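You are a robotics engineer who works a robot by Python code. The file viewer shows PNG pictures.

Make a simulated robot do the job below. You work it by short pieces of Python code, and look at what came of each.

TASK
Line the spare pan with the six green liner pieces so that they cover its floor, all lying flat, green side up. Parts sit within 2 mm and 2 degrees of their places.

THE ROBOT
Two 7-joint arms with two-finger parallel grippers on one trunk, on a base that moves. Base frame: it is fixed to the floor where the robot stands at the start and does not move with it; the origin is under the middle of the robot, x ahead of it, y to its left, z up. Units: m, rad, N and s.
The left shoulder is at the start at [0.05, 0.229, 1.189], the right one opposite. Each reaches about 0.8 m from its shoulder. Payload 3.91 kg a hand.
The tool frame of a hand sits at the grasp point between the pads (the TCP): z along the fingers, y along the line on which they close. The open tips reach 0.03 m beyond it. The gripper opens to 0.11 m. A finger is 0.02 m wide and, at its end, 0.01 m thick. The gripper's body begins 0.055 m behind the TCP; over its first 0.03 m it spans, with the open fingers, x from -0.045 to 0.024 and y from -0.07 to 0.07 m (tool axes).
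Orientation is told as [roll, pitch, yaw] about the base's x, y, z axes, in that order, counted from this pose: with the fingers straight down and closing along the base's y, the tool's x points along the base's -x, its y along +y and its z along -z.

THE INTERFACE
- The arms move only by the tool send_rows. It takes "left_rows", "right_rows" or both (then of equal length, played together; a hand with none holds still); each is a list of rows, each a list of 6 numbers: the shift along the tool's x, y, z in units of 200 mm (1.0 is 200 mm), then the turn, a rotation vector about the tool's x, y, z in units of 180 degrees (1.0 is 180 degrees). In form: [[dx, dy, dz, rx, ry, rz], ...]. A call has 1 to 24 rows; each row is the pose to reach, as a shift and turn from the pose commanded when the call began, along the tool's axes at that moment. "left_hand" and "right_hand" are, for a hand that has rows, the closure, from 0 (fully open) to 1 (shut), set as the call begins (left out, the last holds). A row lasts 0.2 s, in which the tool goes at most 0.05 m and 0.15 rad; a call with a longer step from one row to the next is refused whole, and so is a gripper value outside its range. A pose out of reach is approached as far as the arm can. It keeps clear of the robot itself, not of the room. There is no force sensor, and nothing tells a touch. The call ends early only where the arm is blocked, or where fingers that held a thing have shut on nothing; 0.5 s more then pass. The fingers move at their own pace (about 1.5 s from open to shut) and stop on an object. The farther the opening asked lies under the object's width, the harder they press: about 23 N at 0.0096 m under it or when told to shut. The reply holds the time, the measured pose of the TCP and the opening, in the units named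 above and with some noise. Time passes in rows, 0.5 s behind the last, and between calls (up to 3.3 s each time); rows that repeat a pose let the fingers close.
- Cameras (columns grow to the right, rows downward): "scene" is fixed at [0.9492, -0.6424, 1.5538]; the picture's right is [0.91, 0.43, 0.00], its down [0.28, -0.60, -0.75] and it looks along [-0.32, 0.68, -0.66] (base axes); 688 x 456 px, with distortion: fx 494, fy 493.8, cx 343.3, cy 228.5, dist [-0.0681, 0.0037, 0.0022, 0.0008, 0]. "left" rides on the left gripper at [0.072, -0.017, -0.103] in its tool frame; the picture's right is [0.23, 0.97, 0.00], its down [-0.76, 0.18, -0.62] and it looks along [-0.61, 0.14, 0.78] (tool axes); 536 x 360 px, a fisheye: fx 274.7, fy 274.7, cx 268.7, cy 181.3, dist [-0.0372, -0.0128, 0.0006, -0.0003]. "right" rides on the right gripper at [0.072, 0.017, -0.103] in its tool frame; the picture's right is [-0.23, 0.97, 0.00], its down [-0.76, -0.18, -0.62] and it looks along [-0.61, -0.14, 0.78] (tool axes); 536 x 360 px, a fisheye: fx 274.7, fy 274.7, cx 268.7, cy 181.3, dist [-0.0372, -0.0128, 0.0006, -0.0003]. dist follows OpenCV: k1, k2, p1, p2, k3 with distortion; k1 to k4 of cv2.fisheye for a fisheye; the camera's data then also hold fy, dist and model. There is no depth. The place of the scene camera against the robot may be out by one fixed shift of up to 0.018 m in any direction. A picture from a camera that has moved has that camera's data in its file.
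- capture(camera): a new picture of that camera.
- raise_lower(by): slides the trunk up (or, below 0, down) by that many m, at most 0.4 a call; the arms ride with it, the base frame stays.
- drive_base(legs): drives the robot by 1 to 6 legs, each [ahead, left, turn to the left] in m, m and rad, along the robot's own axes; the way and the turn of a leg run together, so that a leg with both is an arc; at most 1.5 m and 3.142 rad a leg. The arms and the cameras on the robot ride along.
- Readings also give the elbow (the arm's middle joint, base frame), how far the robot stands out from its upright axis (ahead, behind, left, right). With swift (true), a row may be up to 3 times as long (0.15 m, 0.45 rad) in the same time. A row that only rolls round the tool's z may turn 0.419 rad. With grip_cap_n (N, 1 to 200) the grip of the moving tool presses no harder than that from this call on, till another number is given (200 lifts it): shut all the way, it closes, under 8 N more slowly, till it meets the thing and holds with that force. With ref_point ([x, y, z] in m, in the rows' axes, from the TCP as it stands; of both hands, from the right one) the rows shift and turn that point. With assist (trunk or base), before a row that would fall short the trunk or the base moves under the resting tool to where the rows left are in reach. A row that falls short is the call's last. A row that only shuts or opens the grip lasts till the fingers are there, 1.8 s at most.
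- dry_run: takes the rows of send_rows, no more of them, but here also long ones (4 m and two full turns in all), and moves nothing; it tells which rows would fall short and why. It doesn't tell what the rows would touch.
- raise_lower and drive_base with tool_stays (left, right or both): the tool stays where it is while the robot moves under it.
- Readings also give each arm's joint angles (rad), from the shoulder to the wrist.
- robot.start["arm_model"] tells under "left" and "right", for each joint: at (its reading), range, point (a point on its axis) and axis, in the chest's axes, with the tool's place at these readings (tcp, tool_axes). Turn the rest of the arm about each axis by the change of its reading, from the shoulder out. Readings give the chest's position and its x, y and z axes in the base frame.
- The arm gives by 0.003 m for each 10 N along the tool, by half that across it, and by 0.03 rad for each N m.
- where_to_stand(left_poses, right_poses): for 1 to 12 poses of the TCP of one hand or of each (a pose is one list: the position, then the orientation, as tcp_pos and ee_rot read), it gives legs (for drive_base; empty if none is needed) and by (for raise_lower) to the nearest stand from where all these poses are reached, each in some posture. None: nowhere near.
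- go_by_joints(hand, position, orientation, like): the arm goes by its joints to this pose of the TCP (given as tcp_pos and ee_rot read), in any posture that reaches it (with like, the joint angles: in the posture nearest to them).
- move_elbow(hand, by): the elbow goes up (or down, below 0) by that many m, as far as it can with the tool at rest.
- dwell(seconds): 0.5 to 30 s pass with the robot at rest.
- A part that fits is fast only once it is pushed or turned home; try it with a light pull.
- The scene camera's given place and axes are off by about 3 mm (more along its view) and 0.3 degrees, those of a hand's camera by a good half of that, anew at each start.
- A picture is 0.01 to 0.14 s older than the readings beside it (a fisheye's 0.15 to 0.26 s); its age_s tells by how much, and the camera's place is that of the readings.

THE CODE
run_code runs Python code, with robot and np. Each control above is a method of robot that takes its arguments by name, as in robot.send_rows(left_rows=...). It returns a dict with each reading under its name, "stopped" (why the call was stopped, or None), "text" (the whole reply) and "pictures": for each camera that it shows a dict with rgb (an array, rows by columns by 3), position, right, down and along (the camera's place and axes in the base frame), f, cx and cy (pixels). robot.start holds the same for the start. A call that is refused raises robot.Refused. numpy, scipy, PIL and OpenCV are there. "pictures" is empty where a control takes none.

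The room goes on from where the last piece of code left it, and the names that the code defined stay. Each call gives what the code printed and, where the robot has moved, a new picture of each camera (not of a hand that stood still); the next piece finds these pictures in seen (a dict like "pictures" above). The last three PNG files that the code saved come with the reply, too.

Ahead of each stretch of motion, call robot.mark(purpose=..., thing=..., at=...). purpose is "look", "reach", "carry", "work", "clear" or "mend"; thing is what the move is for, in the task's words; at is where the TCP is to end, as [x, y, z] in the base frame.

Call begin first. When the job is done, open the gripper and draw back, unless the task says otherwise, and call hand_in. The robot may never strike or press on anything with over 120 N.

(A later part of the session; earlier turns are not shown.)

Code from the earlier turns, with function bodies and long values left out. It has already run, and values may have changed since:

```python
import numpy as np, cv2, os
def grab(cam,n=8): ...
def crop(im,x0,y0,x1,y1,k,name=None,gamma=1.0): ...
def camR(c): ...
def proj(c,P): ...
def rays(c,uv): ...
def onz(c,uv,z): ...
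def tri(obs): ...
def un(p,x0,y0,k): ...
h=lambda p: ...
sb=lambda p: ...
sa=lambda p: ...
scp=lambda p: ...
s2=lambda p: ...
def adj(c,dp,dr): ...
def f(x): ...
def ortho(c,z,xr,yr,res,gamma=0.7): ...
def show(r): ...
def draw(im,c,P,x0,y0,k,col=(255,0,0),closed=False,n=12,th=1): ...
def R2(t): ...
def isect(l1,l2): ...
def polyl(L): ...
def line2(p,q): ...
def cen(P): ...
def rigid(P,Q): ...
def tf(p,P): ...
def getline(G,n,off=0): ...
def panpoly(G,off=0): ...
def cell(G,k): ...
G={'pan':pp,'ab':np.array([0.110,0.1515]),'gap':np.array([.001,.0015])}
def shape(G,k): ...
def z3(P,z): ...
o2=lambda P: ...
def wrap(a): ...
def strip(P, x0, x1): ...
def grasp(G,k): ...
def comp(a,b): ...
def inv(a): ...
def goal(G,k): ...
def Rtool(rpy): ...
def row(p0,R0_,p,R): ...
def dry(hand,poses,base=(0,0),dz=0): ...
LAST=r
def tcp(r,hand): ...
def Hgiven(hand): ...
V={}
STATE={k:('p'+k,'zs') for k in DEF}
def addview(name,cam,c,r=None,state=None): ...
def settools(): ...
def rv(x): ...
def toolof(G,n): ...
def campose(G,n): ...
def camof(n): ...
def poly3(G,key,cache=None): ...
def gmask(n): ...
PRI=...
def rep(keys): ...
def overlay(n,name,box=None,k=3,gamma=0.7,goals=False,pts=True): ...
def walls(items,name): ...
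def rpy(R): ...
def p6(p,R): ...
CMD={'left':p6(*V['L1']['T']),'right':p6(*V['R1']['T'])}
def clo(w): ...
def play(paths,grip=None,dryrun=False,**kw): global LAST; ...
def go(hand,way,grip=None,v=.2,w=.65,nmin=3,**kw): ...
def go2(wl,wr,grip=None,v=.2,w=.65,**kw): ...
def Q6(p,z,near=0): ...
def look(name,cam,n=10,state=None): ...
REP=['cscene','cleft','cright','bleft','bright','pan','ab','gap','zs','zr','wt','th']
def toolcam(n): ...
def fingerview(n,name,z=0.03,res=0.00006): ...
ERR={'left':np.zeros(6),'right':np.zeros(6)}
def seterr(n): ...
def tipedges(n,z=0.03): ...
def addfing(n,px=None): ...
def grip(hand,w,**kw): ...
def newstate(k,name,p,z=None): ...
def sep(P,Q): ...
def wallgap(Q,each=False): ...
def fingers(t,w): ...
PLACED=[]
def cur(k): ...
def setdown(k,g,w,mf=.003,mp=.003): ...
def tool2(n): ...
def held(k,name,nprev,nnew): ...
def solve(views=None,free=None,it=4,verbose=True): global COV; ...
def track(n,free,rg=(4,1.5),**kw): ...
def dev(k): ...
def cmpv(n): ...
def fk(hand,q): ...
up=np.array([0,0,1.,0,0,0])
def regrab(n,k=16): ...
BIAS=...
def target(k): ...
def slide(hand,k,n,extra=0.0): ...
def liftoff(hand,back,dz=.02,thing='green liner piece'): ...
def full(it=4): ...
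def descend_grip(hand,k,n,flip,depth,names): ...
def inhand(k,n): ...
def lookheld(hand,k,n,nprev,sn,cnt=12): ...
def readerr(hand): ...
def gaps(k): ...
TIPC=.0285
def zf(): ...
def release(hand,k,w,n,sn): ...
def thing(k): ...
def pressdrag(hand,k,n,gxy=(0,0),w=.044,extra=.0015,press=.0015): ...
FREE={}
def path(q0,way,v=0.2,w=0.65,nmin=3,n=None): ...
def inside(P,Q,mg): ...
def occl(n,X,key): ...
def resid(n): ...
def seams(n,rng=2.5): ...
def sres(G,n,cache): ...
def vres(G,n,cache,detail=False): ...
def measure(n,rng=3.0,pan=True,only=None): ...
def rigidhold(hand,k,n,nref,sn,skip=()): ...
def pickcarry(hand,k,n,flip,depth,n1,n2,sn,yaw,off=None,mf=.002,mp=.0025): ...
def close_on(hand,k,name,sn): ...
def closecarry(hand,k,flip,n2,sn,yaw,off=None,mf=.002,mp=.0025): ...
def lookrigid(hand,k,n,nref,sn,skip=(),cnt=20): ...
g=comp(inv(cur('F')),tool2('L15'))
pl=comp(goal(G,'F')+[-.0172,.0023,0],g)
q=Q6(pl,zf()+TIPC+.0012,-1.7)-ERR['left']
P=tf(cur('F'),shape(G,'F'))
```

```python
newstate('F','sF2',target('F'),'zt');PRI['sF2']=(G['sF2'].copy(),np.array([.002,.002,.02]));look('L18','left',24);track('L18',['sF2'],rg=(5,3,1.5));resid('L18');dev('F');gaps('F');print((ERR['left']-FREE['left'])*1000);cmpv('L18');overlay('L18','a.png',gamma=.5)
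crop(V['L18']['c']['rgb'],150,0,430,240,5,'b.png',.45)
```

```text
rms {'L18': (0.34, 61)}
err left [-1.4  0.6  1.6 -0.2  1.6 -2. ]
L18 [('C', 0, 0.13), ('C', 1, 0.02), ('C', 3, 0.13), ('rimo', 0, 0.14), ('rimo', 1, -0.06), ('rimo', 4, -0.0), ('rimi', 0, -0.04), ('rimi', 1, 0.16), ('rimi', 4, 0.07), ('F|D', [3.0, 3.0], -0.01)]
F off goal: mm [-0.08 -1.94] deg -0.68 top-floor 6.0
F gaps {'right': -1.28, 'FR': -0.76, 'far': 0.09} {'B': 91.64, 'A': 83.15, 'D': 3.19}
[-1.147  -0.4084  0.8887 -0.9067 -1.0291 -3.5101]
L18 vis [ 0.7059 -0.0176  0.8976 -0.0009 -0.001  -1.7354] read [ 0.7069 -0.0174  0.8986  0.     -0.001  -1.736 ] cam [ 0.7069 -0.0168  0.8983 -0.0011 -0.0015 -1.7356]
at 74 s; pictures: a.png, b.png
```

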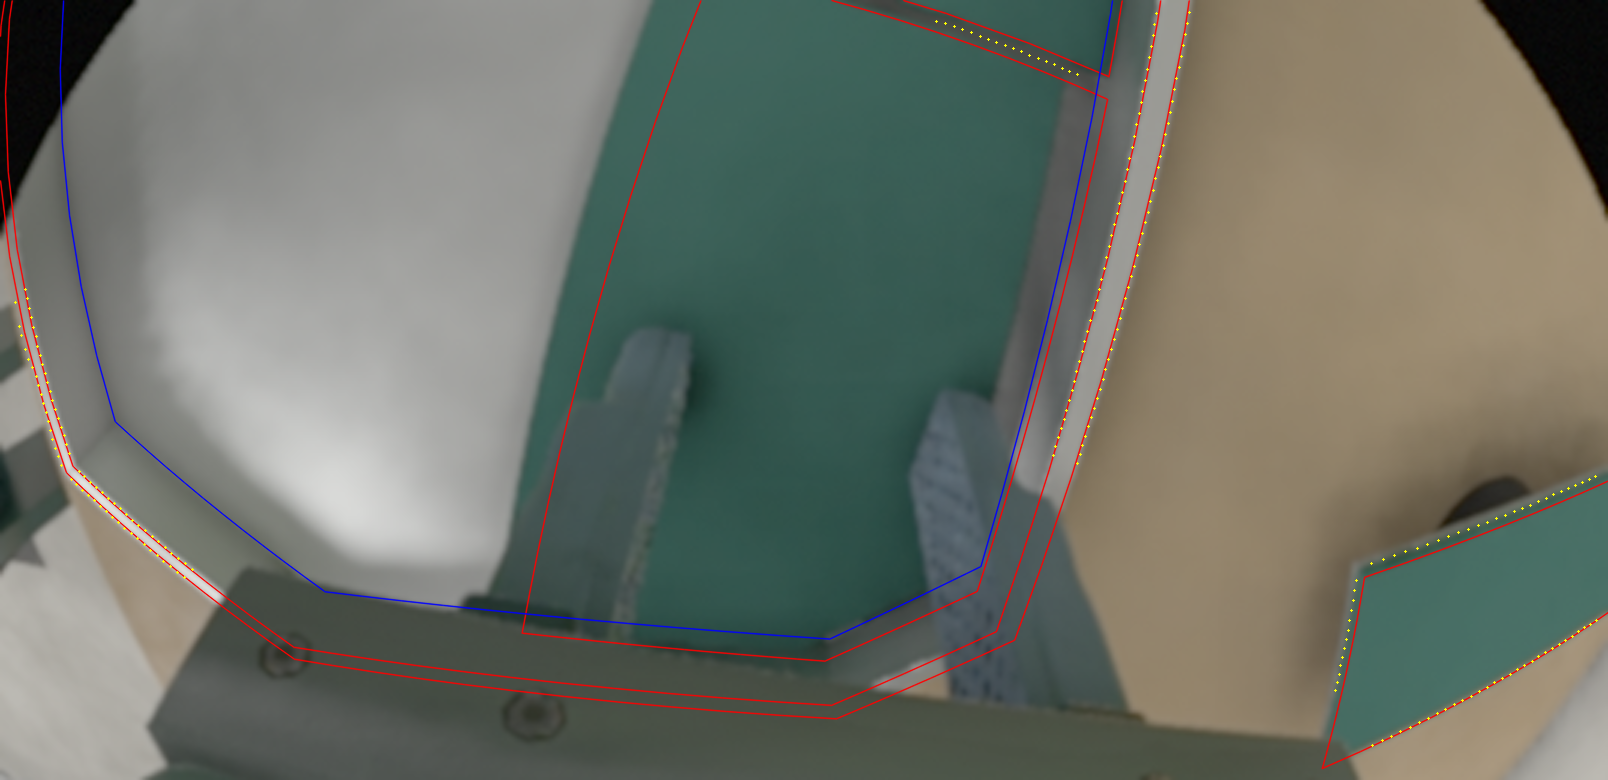

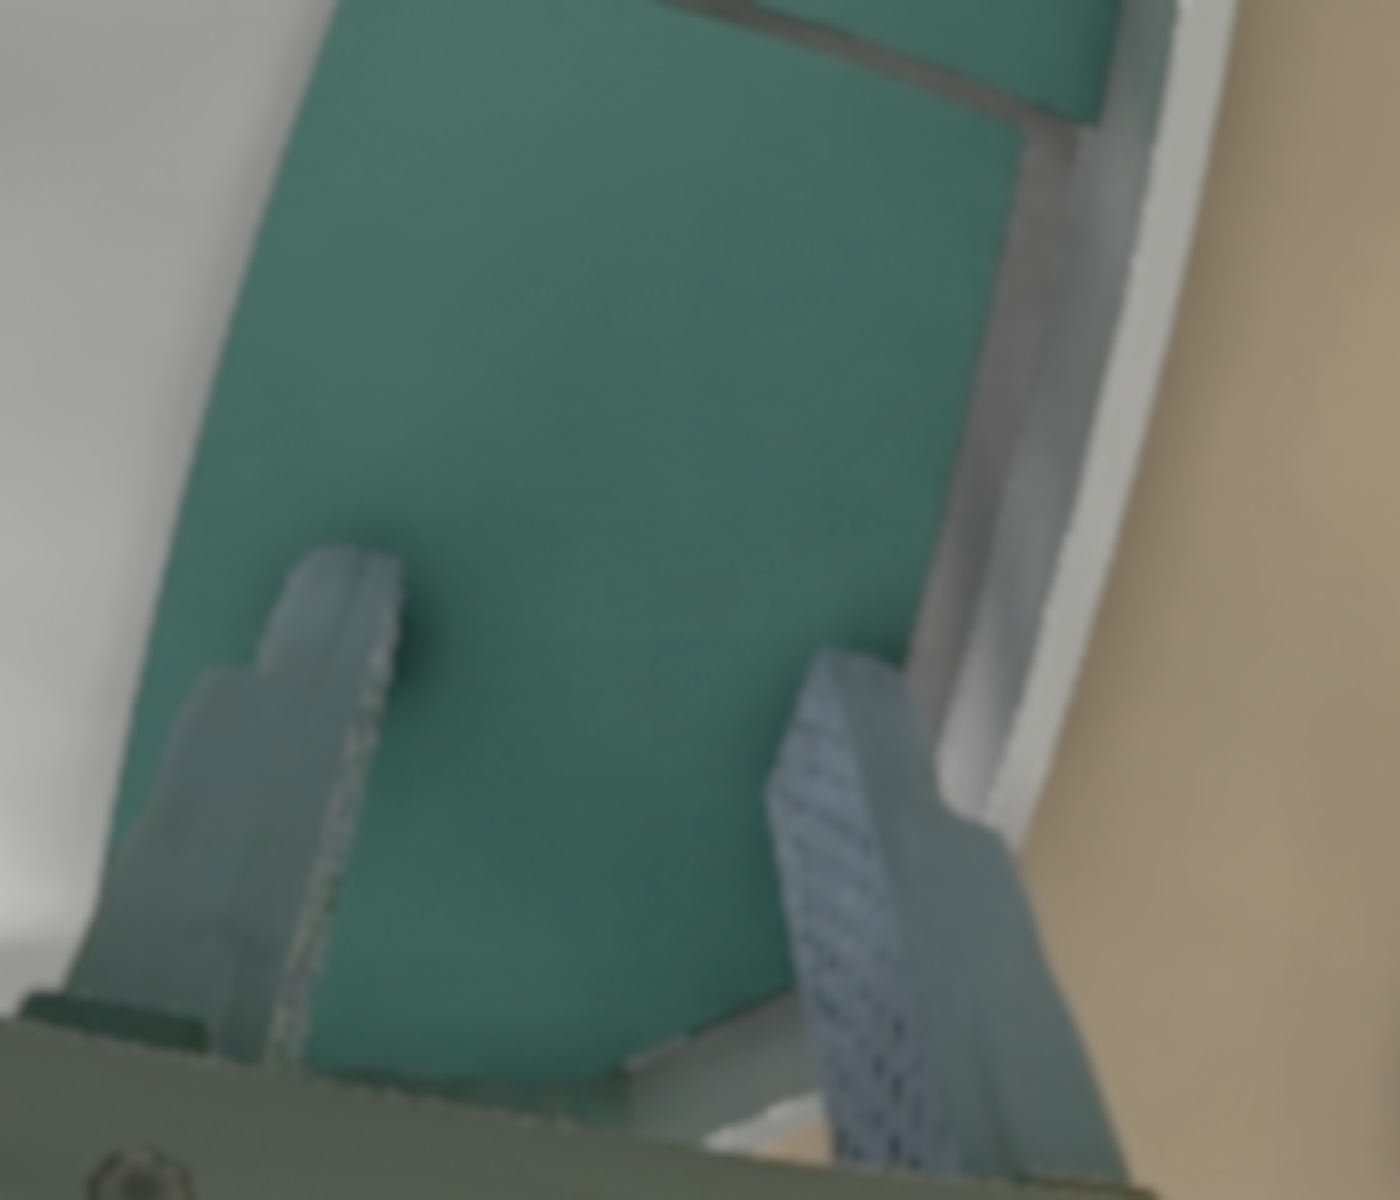

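```python
G['sF2']=goal(G,'F')+[-.008,0,0];PRI['sF2']=(G['sF2'].copy(),np.array([.004,.004,.04]));track('L18',['sF2'],rg=(5,3,1.5));resid('L18');dev('F');gaps('F');print('tip over tops',toolof(G,'L18')[0][2]-TIPC-G['zt'][0],'L10',toolof(G,'L10')[0][2]-TIPC-G['zt'][0],'R18',toolof(G,'R18')[0][2]-TIPC-G['zt'][0],'R9',toolof(G,'R9')[0][2]-TIPC-G['zt'][0]);overlay('L18','a.png',gamma=.5)
```

```text
rms {'L18': (0.63, 79)}
err left [-1.5  0.8  1.9  0.1  3.8 -1.4]
L18 [('C', 0, -0.08), ('C', 1, 0.06), ('C', 3, 0.14), ('F', 0, -0.07), ('F', 2, -0.7), ('F', 3, -0.6), ('rimo', 0, 0.2), ('rimo', 1, -0.04), ('rimo', 4, 0.01), ('rimi', 0, 0.2), ('rimi', 1, 0.19), ('rimi', 4, 0.05), ('F|D', [3.0], 0.1)]
F off goal: mm [-7.34  0.15] deg -0.61 top-floor 6.0
F gaps {'right': 0.6, 'FR': 5.35, 'far': 7.49} {'B': 84.02, 'A': 80.51, 'D': 2.66}
tip over tops -0.00039479690428168013 L10 -0.00031204301426979164 R18 -0.0003463658607990583 R9 -0.00020088150611830002
at 74 s; pictures: a.png
```

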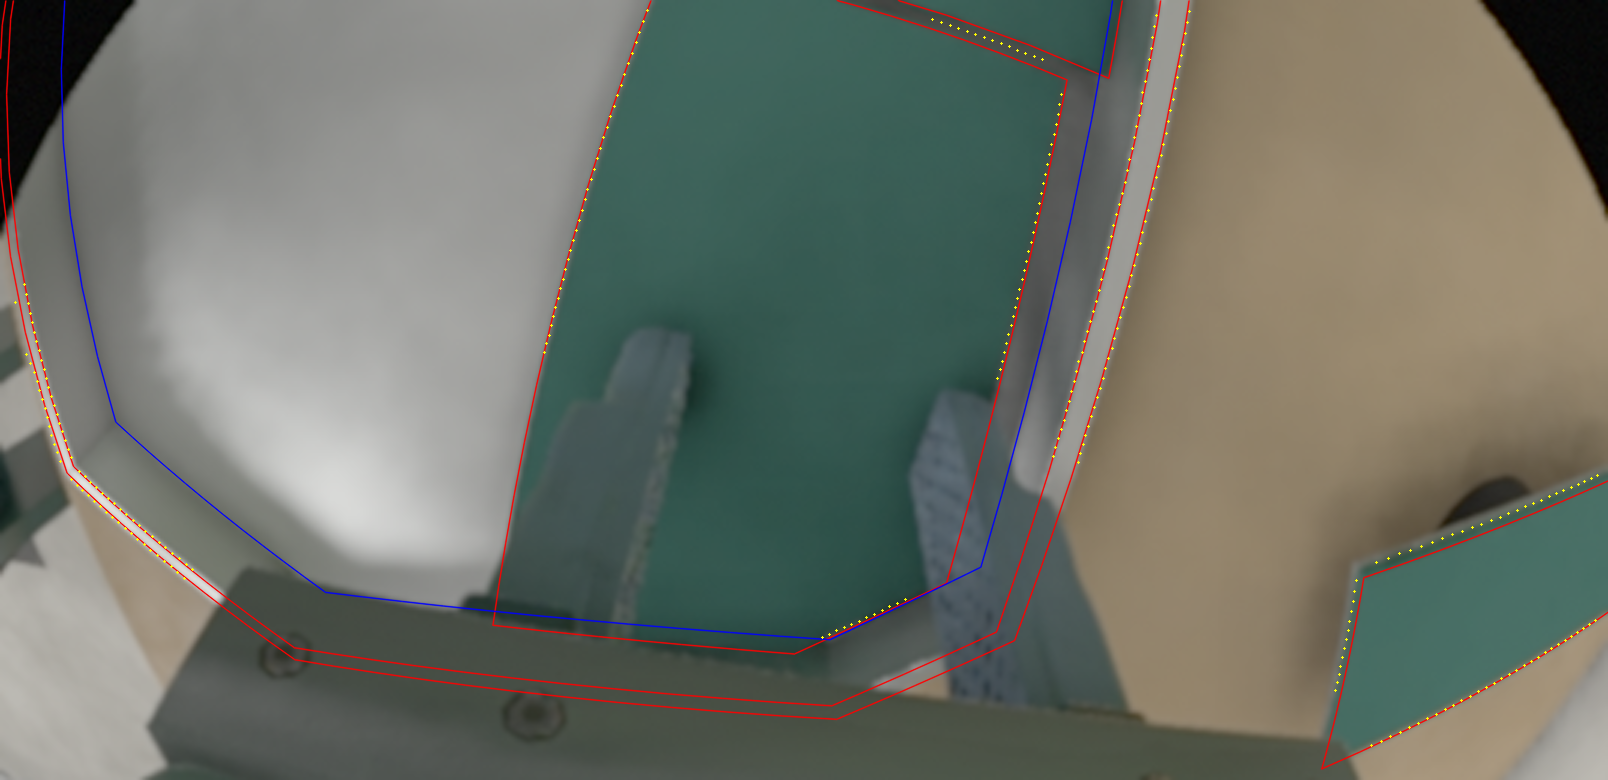

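```python
TIPC=.0282
t=tool2('L18');print([wallgap(F)*1000 for F in fingers(comp(target('F'),comp(inv(cur('F')),t)),.0435)])
gp=np.r_[.002,0,comp(inv(cur('F')),t)[2]];zp=G['zt'][0]+TIPC-.0026
a=Q6(comp(cur('F'),gp),zp,-1.7)-FREE['left'];b=Q6(comp(target('F'),gp),zp,-1.7)-FREE['left'];b[0]+=.0012
robot.mark(purpose='work',thing=thing('F'),at=[float(x) for x in b[:3]])
c0=CMD['left'].copy()
play({'left':np.array([c0+up*.005,(c0+a)/2+up*.007,a+up*.006,a+up*.003,a,a]+list(path(a,[b],v=.025)))})
ERR['left'][2]+=.0014
```

```text
[np.float64(1.3385071113541887), np.float64(54.942291627936285)]
{"left joints allow a turn about the tool's z of": [2.618, -3.316]}
left t 76.2 n 11 at [ 0.7055 -0.0185  0.8982  0.001  -0.001  -1.727 ] err [-0.8 -0.6  3.7  1.7  1.6 -1.3] w 0.0433 elbow [0.6587, 0.2766, 1.1336] q [1.388, 0.075, -1.684, 1.529, 1.395, -1.438, -0.25] chest z 1.1883
at 76 s; pictures: scene
```

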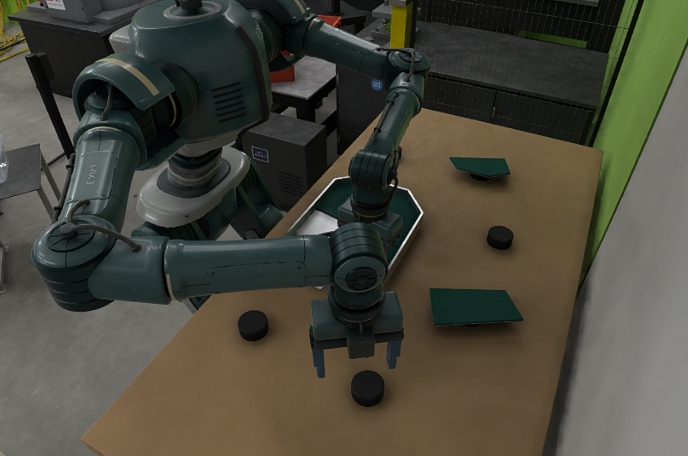

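```python
newstate('F','sF3',target('F'),'zt');PRI['sF3']=(G['sF3'].copy(),np.array([.002,.002,.02]));look('L19','left',24);track('L19',['sF3'],rg=(6,3,1.5));resid('L19');dev('F');gaps('F');print((ERR['left']-FREE['left'])*1000);cmpv('L19');overlay('L19','a.png',gamma=.5)
crop(V['L19']['c']['rgb'],150,0,430,240,5,'b.png',.45)
```

```text
rms {'L19': (0.3, 68)}
err left [-2.5 -0.3  3.  -0.4  2.5 -0.9]
L19 [('C', 0, 0.13), ('C', 1, 0.03), ('C', 3, 0.16), ('F', 0, 0.0), ('rimo', 0, -0.02), ('rimo', 1, -0.06), ('rimo', 4, 0.02), ('rimi', 0, 0.02), ('rimi', 1, 0.18), ('rimi', 4, 0.01), ('F|D', [3.0, 2.7], -0.01)]
F off goal: mm [-3.13 -0.6 ] deg -1.32 top-floor 6.0
F gaps {'right': -0.18, 'FR': 2.08, 'far': 2.46} {'B': 89.02, 'A': 81.47, 'D': 2.15}
[-2.2301 -1.3303  2.258  -1.0981 -0.1414 -2.3685]
L19 vis [ 0.7039 -0.0183  0.8975 -0.0011 -0.0001 -1.7266] read [ 0.7055 -0.0185  0.8982  0.001  -0.001  -1.727 ] cam [ 0.7043 -0.0163  0.8992  0.001  -0.001  -1.7273]
at 76 s; pictures: a.png, b.png
```

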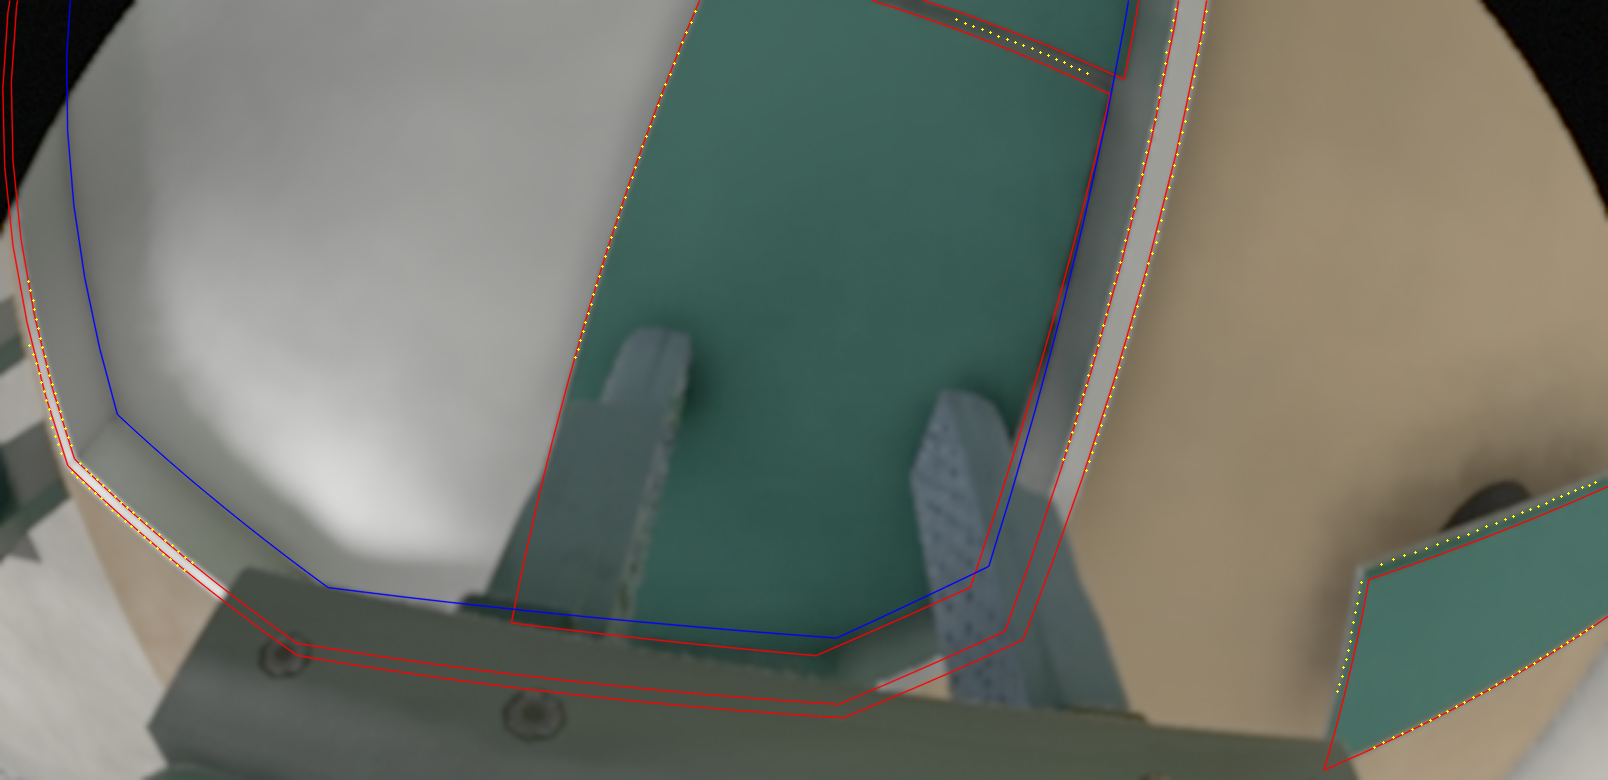

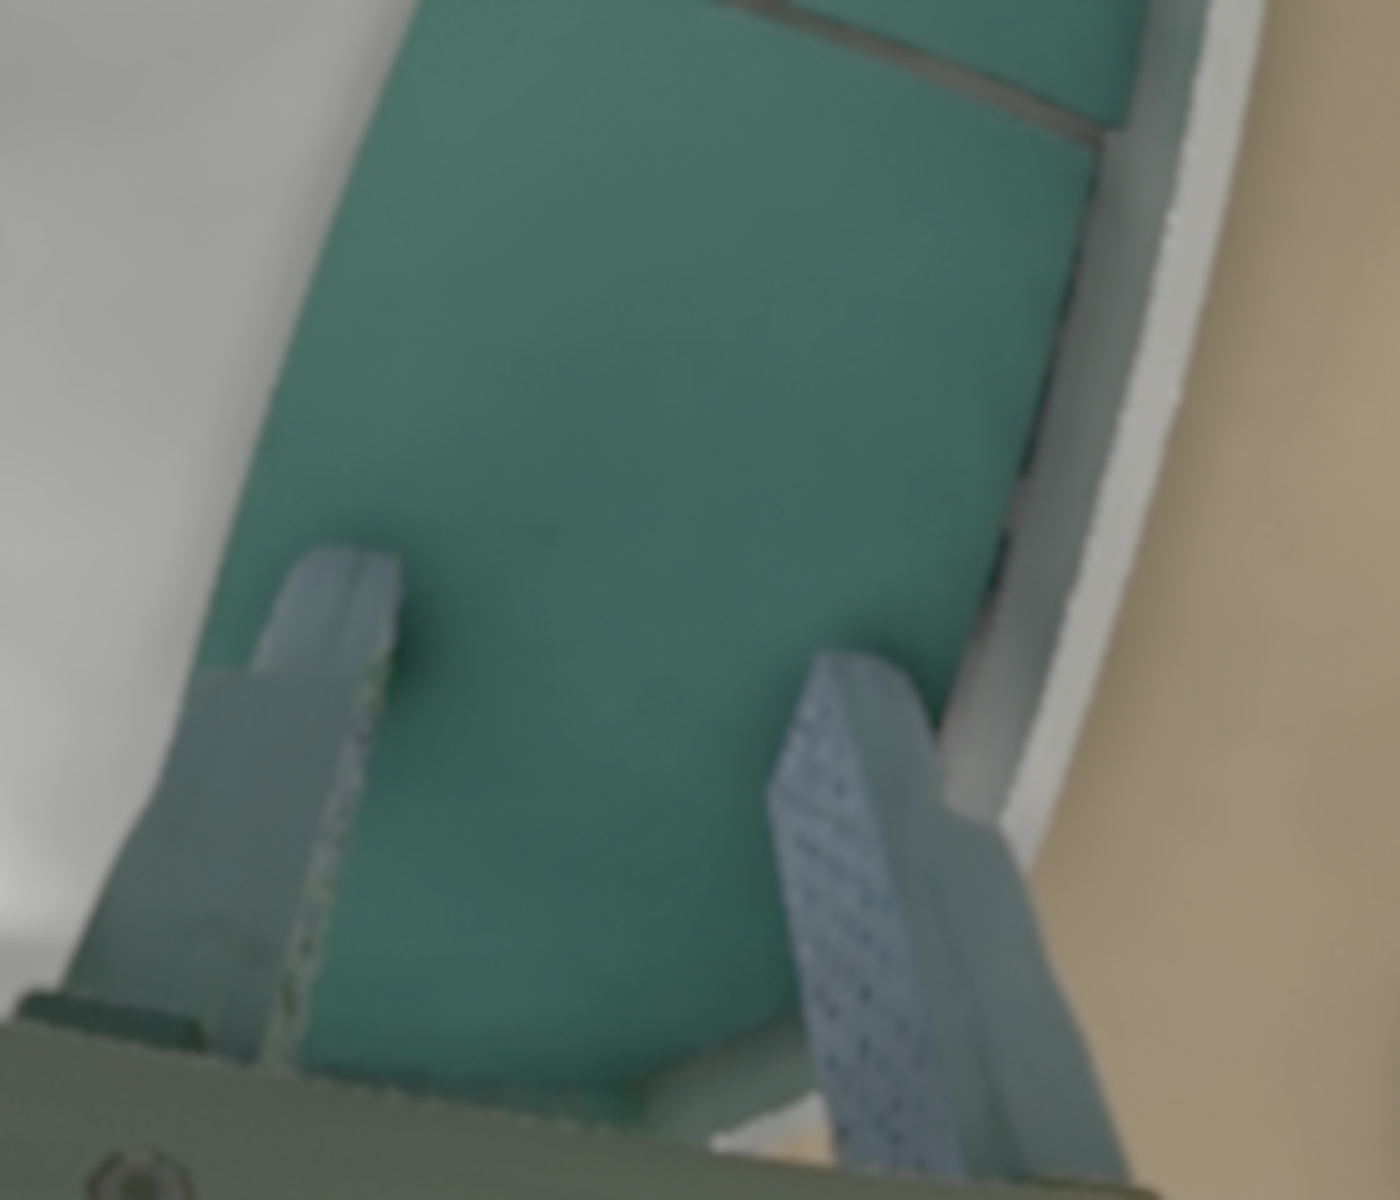

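```python
c0=CMD['left'].copy();d=np.array([.0033,.0011,0,0,0,np.radians(1.35)])
play({'left':np.array([c0+d*[.1,.8,0,0,0,.4],c0+d*[.55,1,0,0,0,.8],c0+d*[.9,1,0,0,0,1],c0+d,c0+d])})
newstate('F','sF4',target('F'),'zt');PRI['sF4']=(G['sF4'].copy(),np.array([.002,.002,.02]));look('L20','left',24);track('L20',['sF4'],rg=(6,3,1.5));resid('L20');dev('F');gaps('F');print((ERR['left']-FREE['left'])*1000);cmpv('L20');overlay('L20','a.png',gamma=.5)
crop(V['L20']['c']['rgb'],150,0,430,240,5,'b.png',.45)
```

```text
{"left joints allow a turn about the tool's z of": [2.618, -3.316]}
left t 77.3 n 5 at [ 0.7079 -0.0181  0.8978  0.002  -0.001  -1.705 ] err [-1.7 -1.3  3.3  2.7  1.6 -2.9] w 0.0437 elbow [0.6584, 0.2748, 1.1296] q [1.386, 0.077, -1.679, 1.52, 1.395, -1.436, -0.239] chest z 1.1882
rms {'L20': (0.38, 68)}
err left [-1.9 -1.1  3.  -0.2 -0.1 -4.1]
L20 [('C', 0, 0.13), ('C', 1, 0.03), ('C', 3, 0.19), ('F', 0, 0.0), ('rimo', 0, 0.1), ('rimo', 1, -0.04), ('rimo', 4, 0.02), ('rimi', 0, -0.04), ('rimi', 1, 0.21), ('rimi', 4, -0.03), ('F|D', [2.0, 1.9], -0.0)]
F off goal: mm [-0.11 -0.52] deg -0.35 top-floor 6.0
F gaps {'right': 0.23, 'FR': 0.44, 'far': 0.53} {'B': 90.84, 'A': 81.78, 'D': 1.98}
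[-1.6996 -2.1332  2.2469 -0.9287 -2.7592 -5.5548]
L20 vis [ 0.7077 -0.018   0.8975 -0.0009 -0.0028 -1.7062] read [ 0.7079 -0.0181  0.8978  0.002  -0.001  -1.705 ] cam [ 0.7075 -0.0161  0.8986 -0.0004 -0.0049 -1.7071]
at 77 s; pictures: scene, left, a.png, b.png
```

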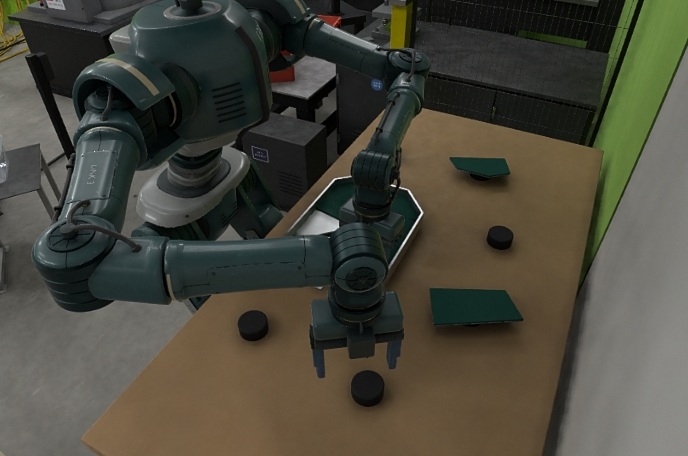

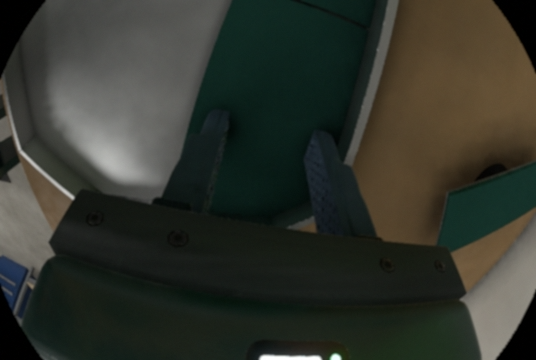

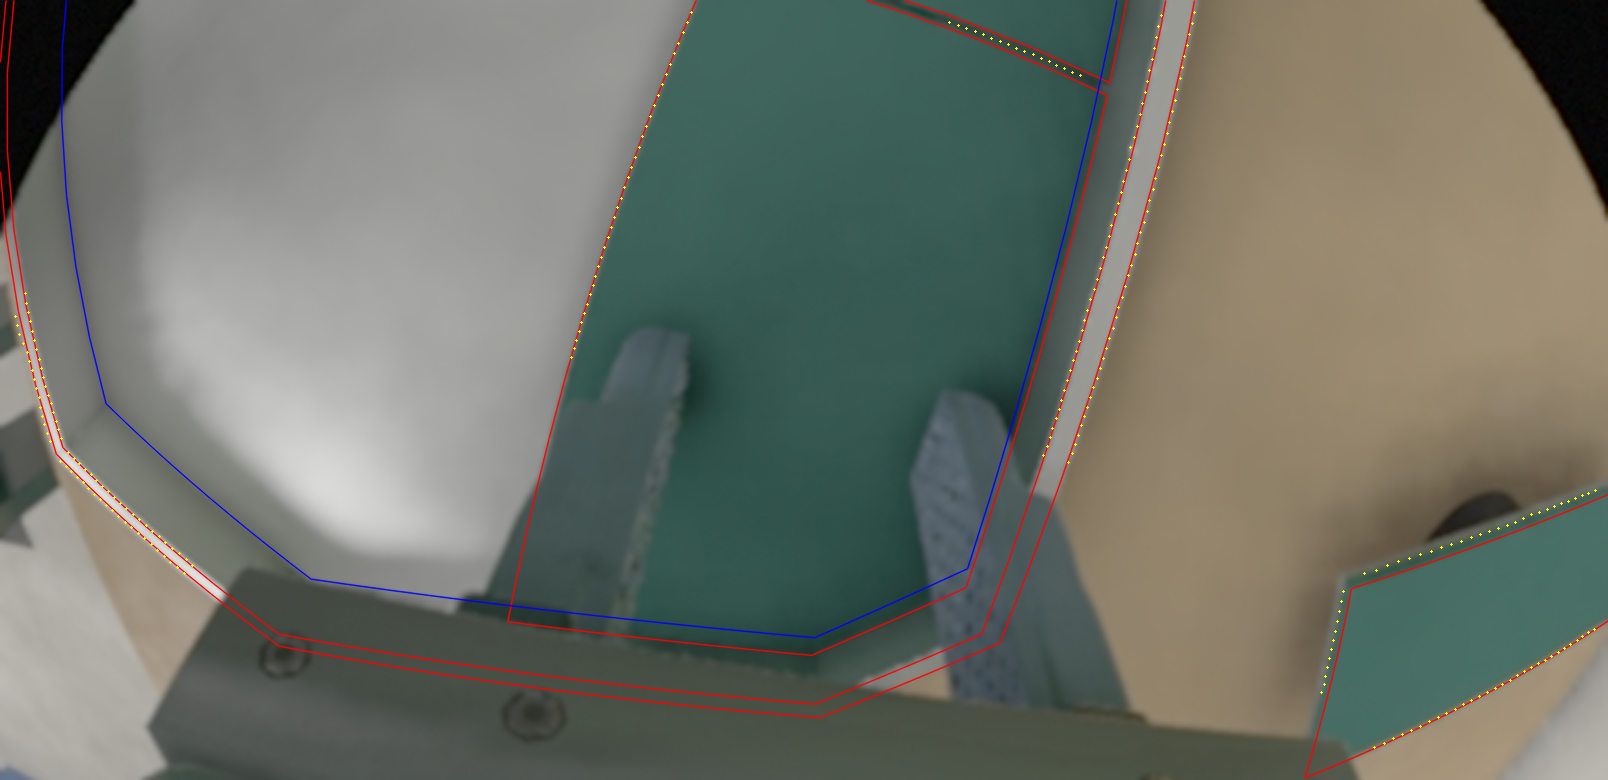

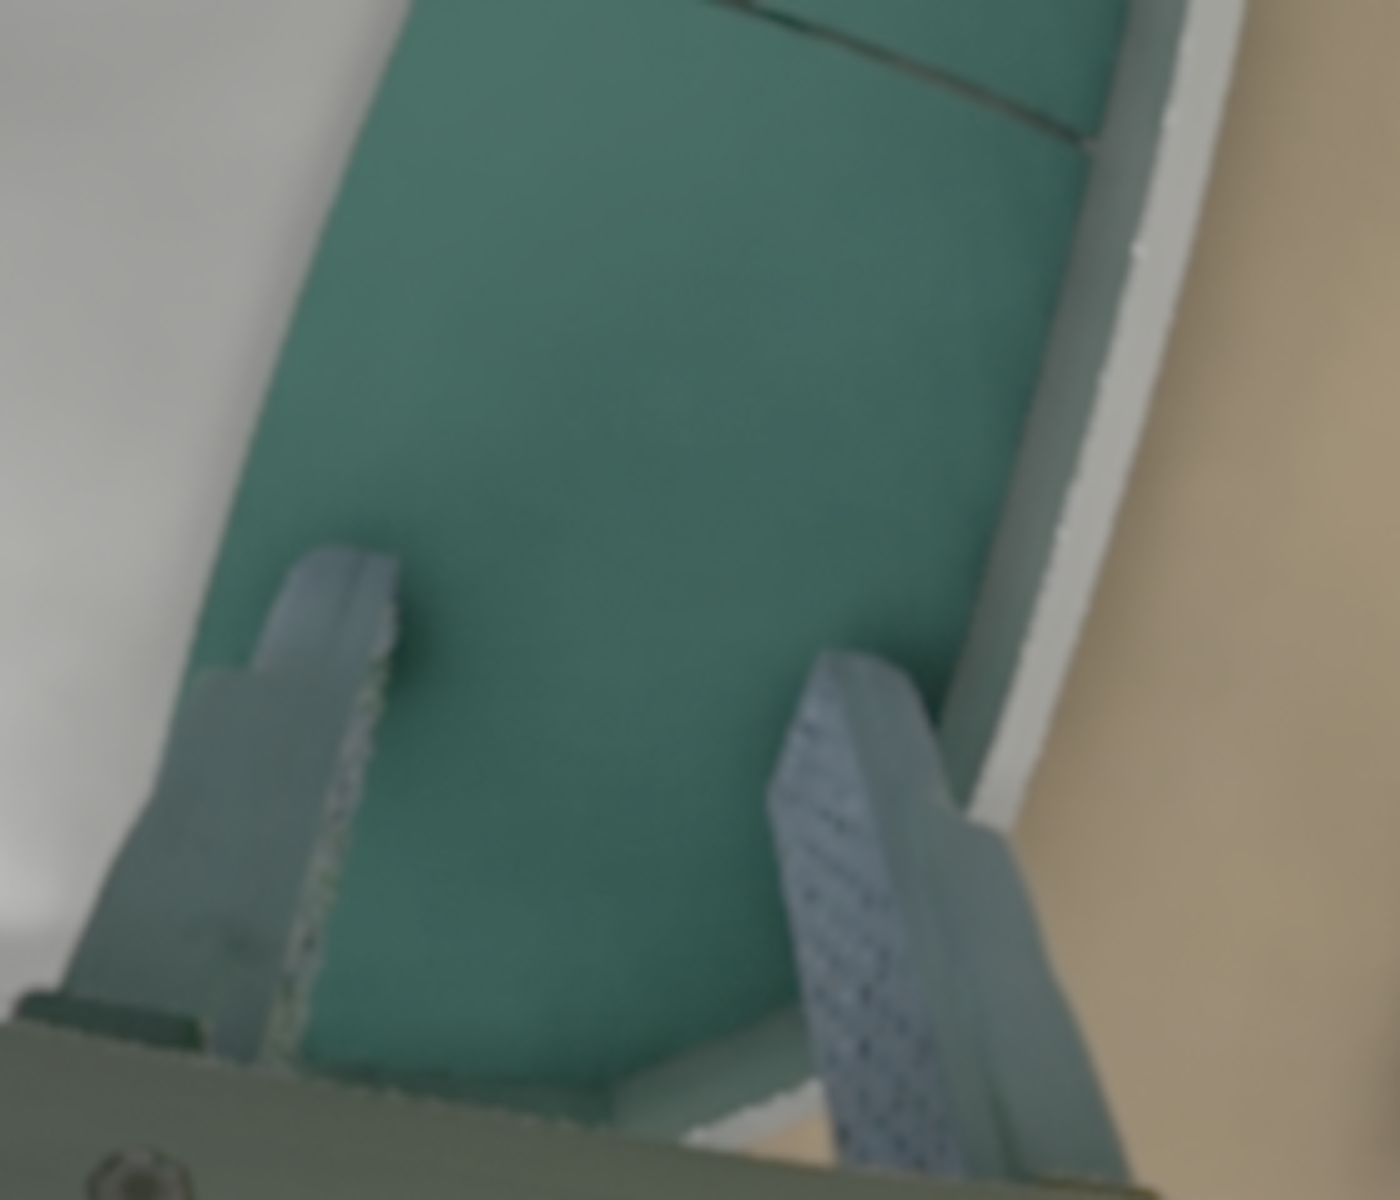

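```python
PLACED.append('F');liftoff('left',[-.0007,-.001],thing=thing('F'))
newstate('F','sF5',cur('F'),'zt');PRI['sF5']=(G['sF5'].copy(),np.array([.001,.001,.01]));look('L21','left',16);track('L21',['sF5'],rg=(6,3,1.5));resid('L21');dev('F');gaps('F');overlay('L21','b.png',gamma=.5)
gE,wE=grasp(G,'E');pk=comp(cur('E'),gE);print(pk,wE,(tf(inv(gE),shape(G,'E'))*1000).round(1),cen(tf(inv(gE),shape(G,'E'))))
way=[CMD['left']+up*.04,Q6(pk,.96),Q6(pk,.929)]
robot.mark(purpose='reach',thing=thing('E'),at=[pk[0],pk[1],0.903])
go('left',way,w=.72,grip=wE+.013)
```

```text
{"left joints allow a turn about the tool's z of": [2.793, -3.316]}
left t 78.5 n 4 at [ 0.7102 -0.0162  0.9148  0.002  -0.001  -1.705 ] err [ 1.3  1.6  0.3  2.7  1.6 -2.9] w 0.0436 elbow [0.6626, 0.2815, 1.1397] q [1.412, 0.084, -1.655, 1.536, 1.415, -1.466, -0.236] chest z 1.1897
rms {'L21': (0.41, 78)}
err left [ 0.7  0.6 -1.8  0.3  0.2 -1.6]
L21 [('C', 0, 0.1), ('C', 1, 0.04), ('C', 3, 0.12), ('F', 0, -0.0), ('rimo', 0, -0.16), ('rimo', 1, 0.04), ('rimo', 3, -0.83), ('rimo', 4, 0.03), ('rimi', 0, 0.16), ('rimi', 1, 0.34), ('rimi', 3, -0.71), ('rimi', 4, -0.01), ('F|D', [1.9, 2.0], 0.01)]
F off goal: mm [ 0.56 -0.13] deg -0.25 top-floor 6.0
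F gaps {'right': 0.66, 'FR': 0.35, 'far': -0.01} {'B': 91.26, 'A': 81.46, 'D': 1.52}
[0.8369 0.3905 0.3953] 0.07750300813030124 [[-79.9  38.8]
 [-67.2  -6.5]
 [  3.7 -38.8]
 [ 58.7 -23.3]
 [ 57.8  38.8]] [-0.0037  0.0062]
{"left joints allow a turn about the tool's z of": [3.84, -2.094]}
left t 82.6 n 18 at [0.8361 0.3933 0.9303 0.001  0.     0.395 ] err [-0.8  2.8  1.3  1.   0.  -0.3] w 0.0901 elbow [0.5581, 0.5039, 1.1513] q [1.395, 0.902, -1.517, 1.347, 1.484, -1.463, 0.843] chest z 1.1894
at 83 s; pictures: scene, left, b.png
```

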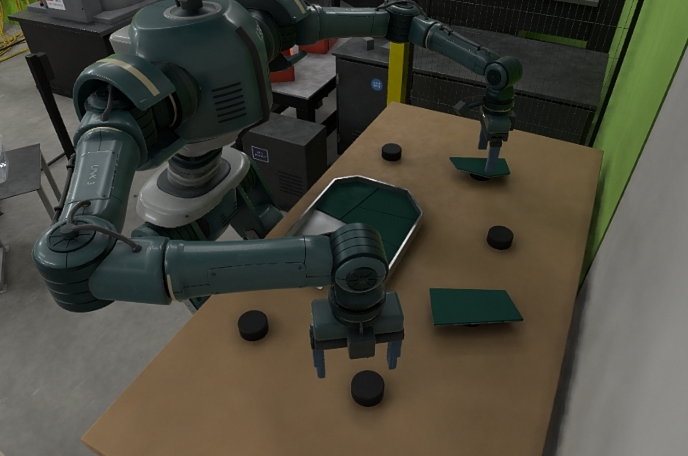

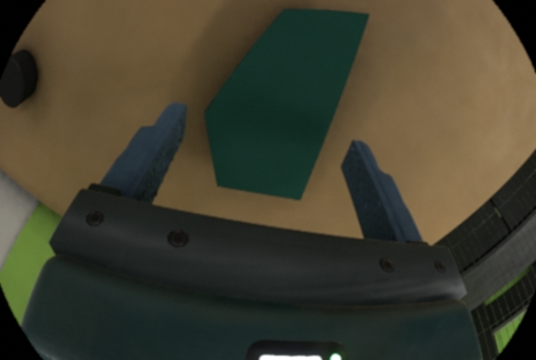

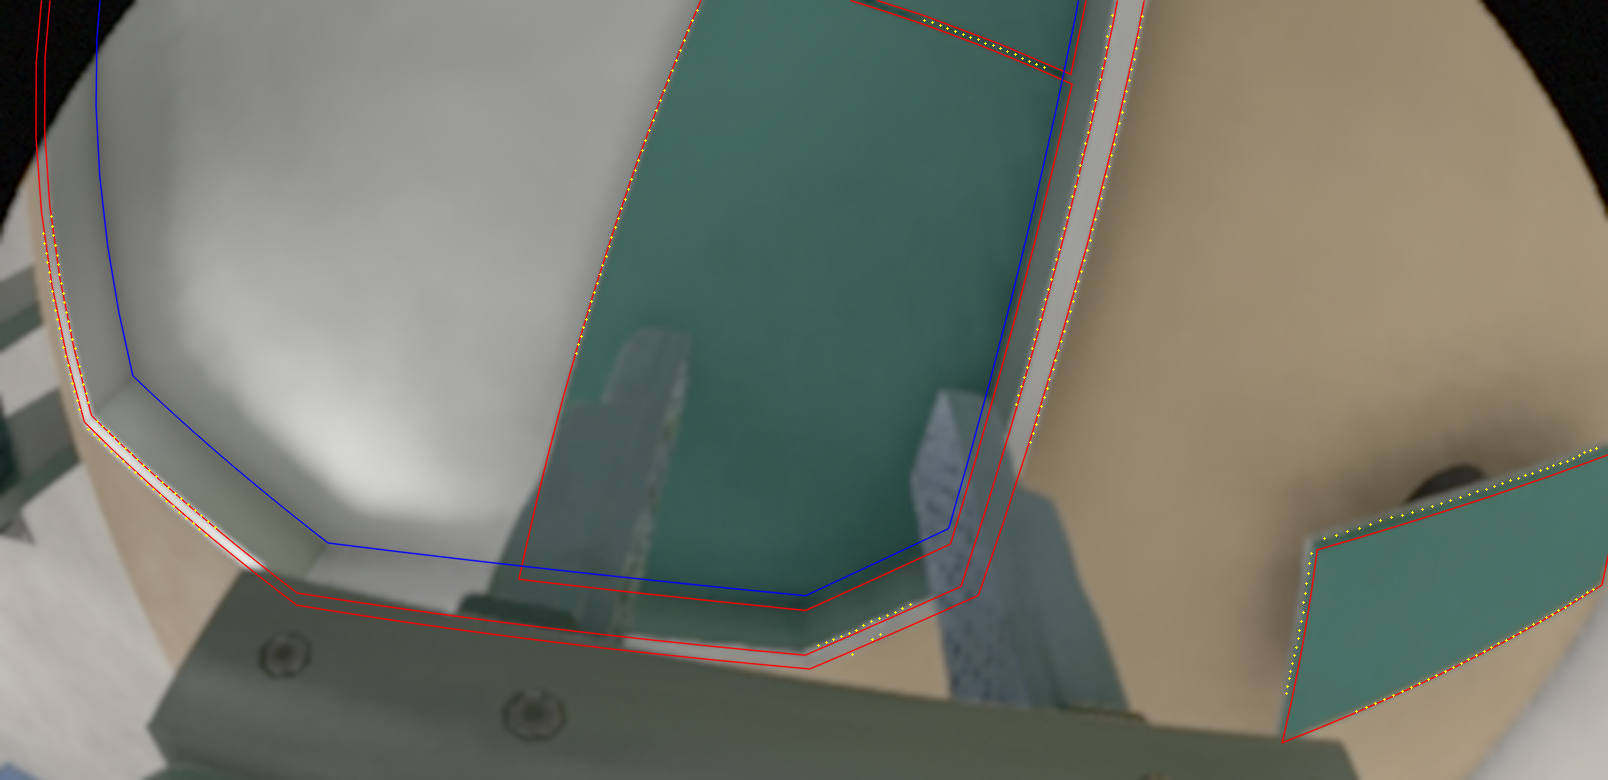

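```python
def offpan(): return {j:(v if j not in PLACED else None) for j,v in STATE.items()}
readerr('left');look('L22','left',16,state=offpan());V['L22']['skip']=['rimo','rimi'];addfing('L22');track('L22',[],rg=(6,3,1.5));full();measure('L22',1.5);full();cmpv('L22');resid('L22');rep(REP+['zt']);[dev(k) for k in PLACED];seterr('L22');overlay('L22','a.png')
gE,wE=grasp(G,'E');print(setdown('E',gE,wE+.005,.002,.0025))
print('tip',[round((toolof(G,n)[0][2]-G['zt'][0])*1000,2) for n in('L10','L18','L19','L20','R8','R9','R18')])
```

```text
rms {'L22': (0.66, 42)}
err left [-0.7  0.9  1.1 -2.2  2.5  0.3]
L22 vis [ 0.8359  0.3912  0.9303 -0.0007 -0.0001  0.3955] read [0.8361 0.3933 0.9303 0.001  0.     0.395 ] cam [ 0.8358  0.3937  0.9307 -0.0015 -0.0003  0.396 ]
L22 [('E', 0, 0.01), ('E', 1, 0.02), ('E', 2, -0.01), ('E', 3, 0.01), ('E', 4, -0.01)]
cscene [ 6.66 -7.09  4.84 -3.53  5.89  1.15] +- [0.91 0.78 0.83 0.49 0.65 0.86]
cleft [-3.29  0.86  1.6  -0.28 -0.48 -0.66] +- [0.2  0.1  0.11 0.53 0.71 0.91]
cright [-2.81  0.04  0.17  1.82 -1.55 -2.88] +- [0.17 0.12 0.12 0.63 0.68 0.92]
bleft [-256.07   82.1   388.38] +- [48.92 63.97 25.46]
bright [-128.27  173.77  366.01] +- [59.3  58.98 25.87]
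pan [640.72  71.06 -32.19] +- [0.21 0.21 0.85]
ab [110.41 150.5 ] +- [0.13 0.16]
gap [1.03 1.24] +- [0.13 0.13]
zs [882.7] +- [0.28]
zr [883.97] +- [0.28]
wt [4.55] +- [0.04]
th [6.24] +- [0.23]
zt [869.54] +- [0.3]
B off goal: mm [-0.34  0.15] deg 0.11 top-floor 6.0
A off goal: mm [-0.41  0.98] deg -0.13 top-floor 6.0
D off goal: mm [0.31 0.12] deg -0.22 top-floor 6.0
F off goal: mm [0.5  0.21] deg -0.19 top-floor 6.0
err left [-1.1  0.7  1.3 -0.7 -0.1  0.2]
[0.005 0.021 0.   ]
tip [np.float64(28.4), np.float64(28.32), np.float64(28.28), np.float64(28.32), np.float64(28.45), np.float64(28.51), np.float64(28.35)]
at 83 s; pictures: a.png
```

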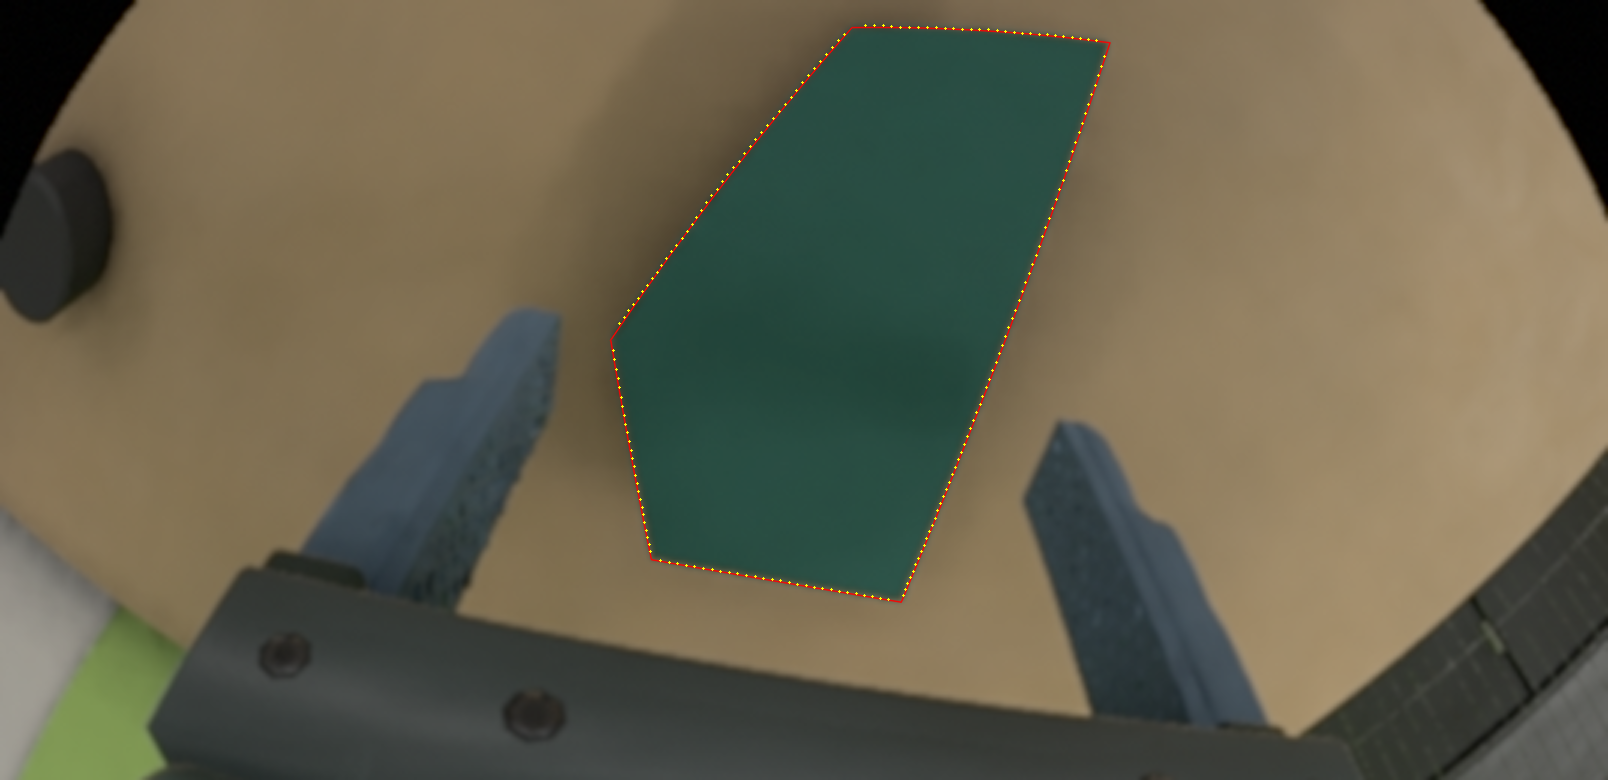

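```python
TIPC=.0284
def descend(hand,k,n,flip,depth,n1):
    g,w=grasp(G,k)
    if flip:g[2]=wrap(g[2]+np.pi)
    pk=comp(cur(k),g);seterr(n)
    q=Q6(pk,G['zs'][0]+G['tip'][0]-depth,CMD[hand][5])-ERR[hand]
    assert np.abs(q-CMD[hand])[:2].max()<.008
    go(hand,[q+up*.012,q],v=.06)
    look(n1,hand,12,state=offpan());V[n1]['skip']=['rimo','rimi'];V[n1]['out']=True;track(n1,[]);t=p6(*toolof(G,n1));d=G['zs'][0]+G['tip'][0]-t[2]
    e=comp(inv(pk),t[[0,1,5]]);print('pad depth',d,'grasp err',e*1000,'tilt',t[3:5]);return d,e
d,e=descend('left','E','L22',False,.0058,'L23')
assert .003<d<.008 and abs(e[1])<.002 and abs(e[0])<.0025
closecarry('left','E',False,'L24','hE0',-.3,off=[.0035,.020,0])
```

```text
err left [-1.1  0.7  1.3 -0.7 -0.1  0.2]
{"left joints allow a turn about the tool's z of": [3.84, -2.094]}
left t 84.0 n 6 at [0.8384 0.3893 0.9008 0.001  0.     0.395 ] err [ 0.6 -0.6 -0.3  0.3 -0.1  0. ] w 0.0901 elbow [0.5629, 0.4984, 1.1454] q [1.365, 0.878, -1.56, 1.312, 1.48, -1.395, 0.838] chest z 1.1898
rms {'L23': (0.35, 32)}
err left [-0.1 -0.   0.8 -0.4 -0.6 -0.8]
pad depth 0.00632971743815558 grasp err [ 0.6146 -1.0346 -1.0071] tilt [ 0.0003 -0.0005]
{"left joints allow a turn about the tool's z of": [3.84, -2.094]}
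left t 85.2 n 1 at [0.8384 0.3896 0.9008 0.001  0.     0.395 ] err [ 0.6 -0.3 -0.3  0.3 -0.1  0. ] w 0.077 elbow [0.5629, 0.4984, 1.1454] q [1.365, 0.878, -1.56, 1.312, 1.48, -1.395, 0.836] chest z 1.1898
rms {'L24': (0.24, 30)}
err left [ 0.5  0.9  0.1 -0.2 -0.6 -0.4]
moved [ 0.8234  0.2851 -1.7841 -0.0941 -0.1341  1.1388]
in hand [[80.3, 39.0, 18.5], [67.7, -6.3, 18.6], [-2.9, -38.3, 18.7], [-58.1, -23.1, 18.8], [-57.5, 38.9, 18.8]]
[ 0.0039 -0.0071 -0.2698] [ 0.0034 -0.0066 -0.271 ]
[0.0035 0.02   0.    ]
{"left joints allow a turn about the tool's z of": [4.538, -1.571]}
left t 88.8 n 16 at [ 0.5986 -0.021   0.922   0.005   0.001  -0.299 ] err [ 0.4 -1.7 -0.4  5.   1.   3. ] w 0.077 elbow [0.6581, 0.2753, 1.127] q [1.375, 0.066, -1.662, 1.887, 1.356, -1.538, 1.536] chest z 1.1897
at 89 s; pictures: scene, left, a.png
```

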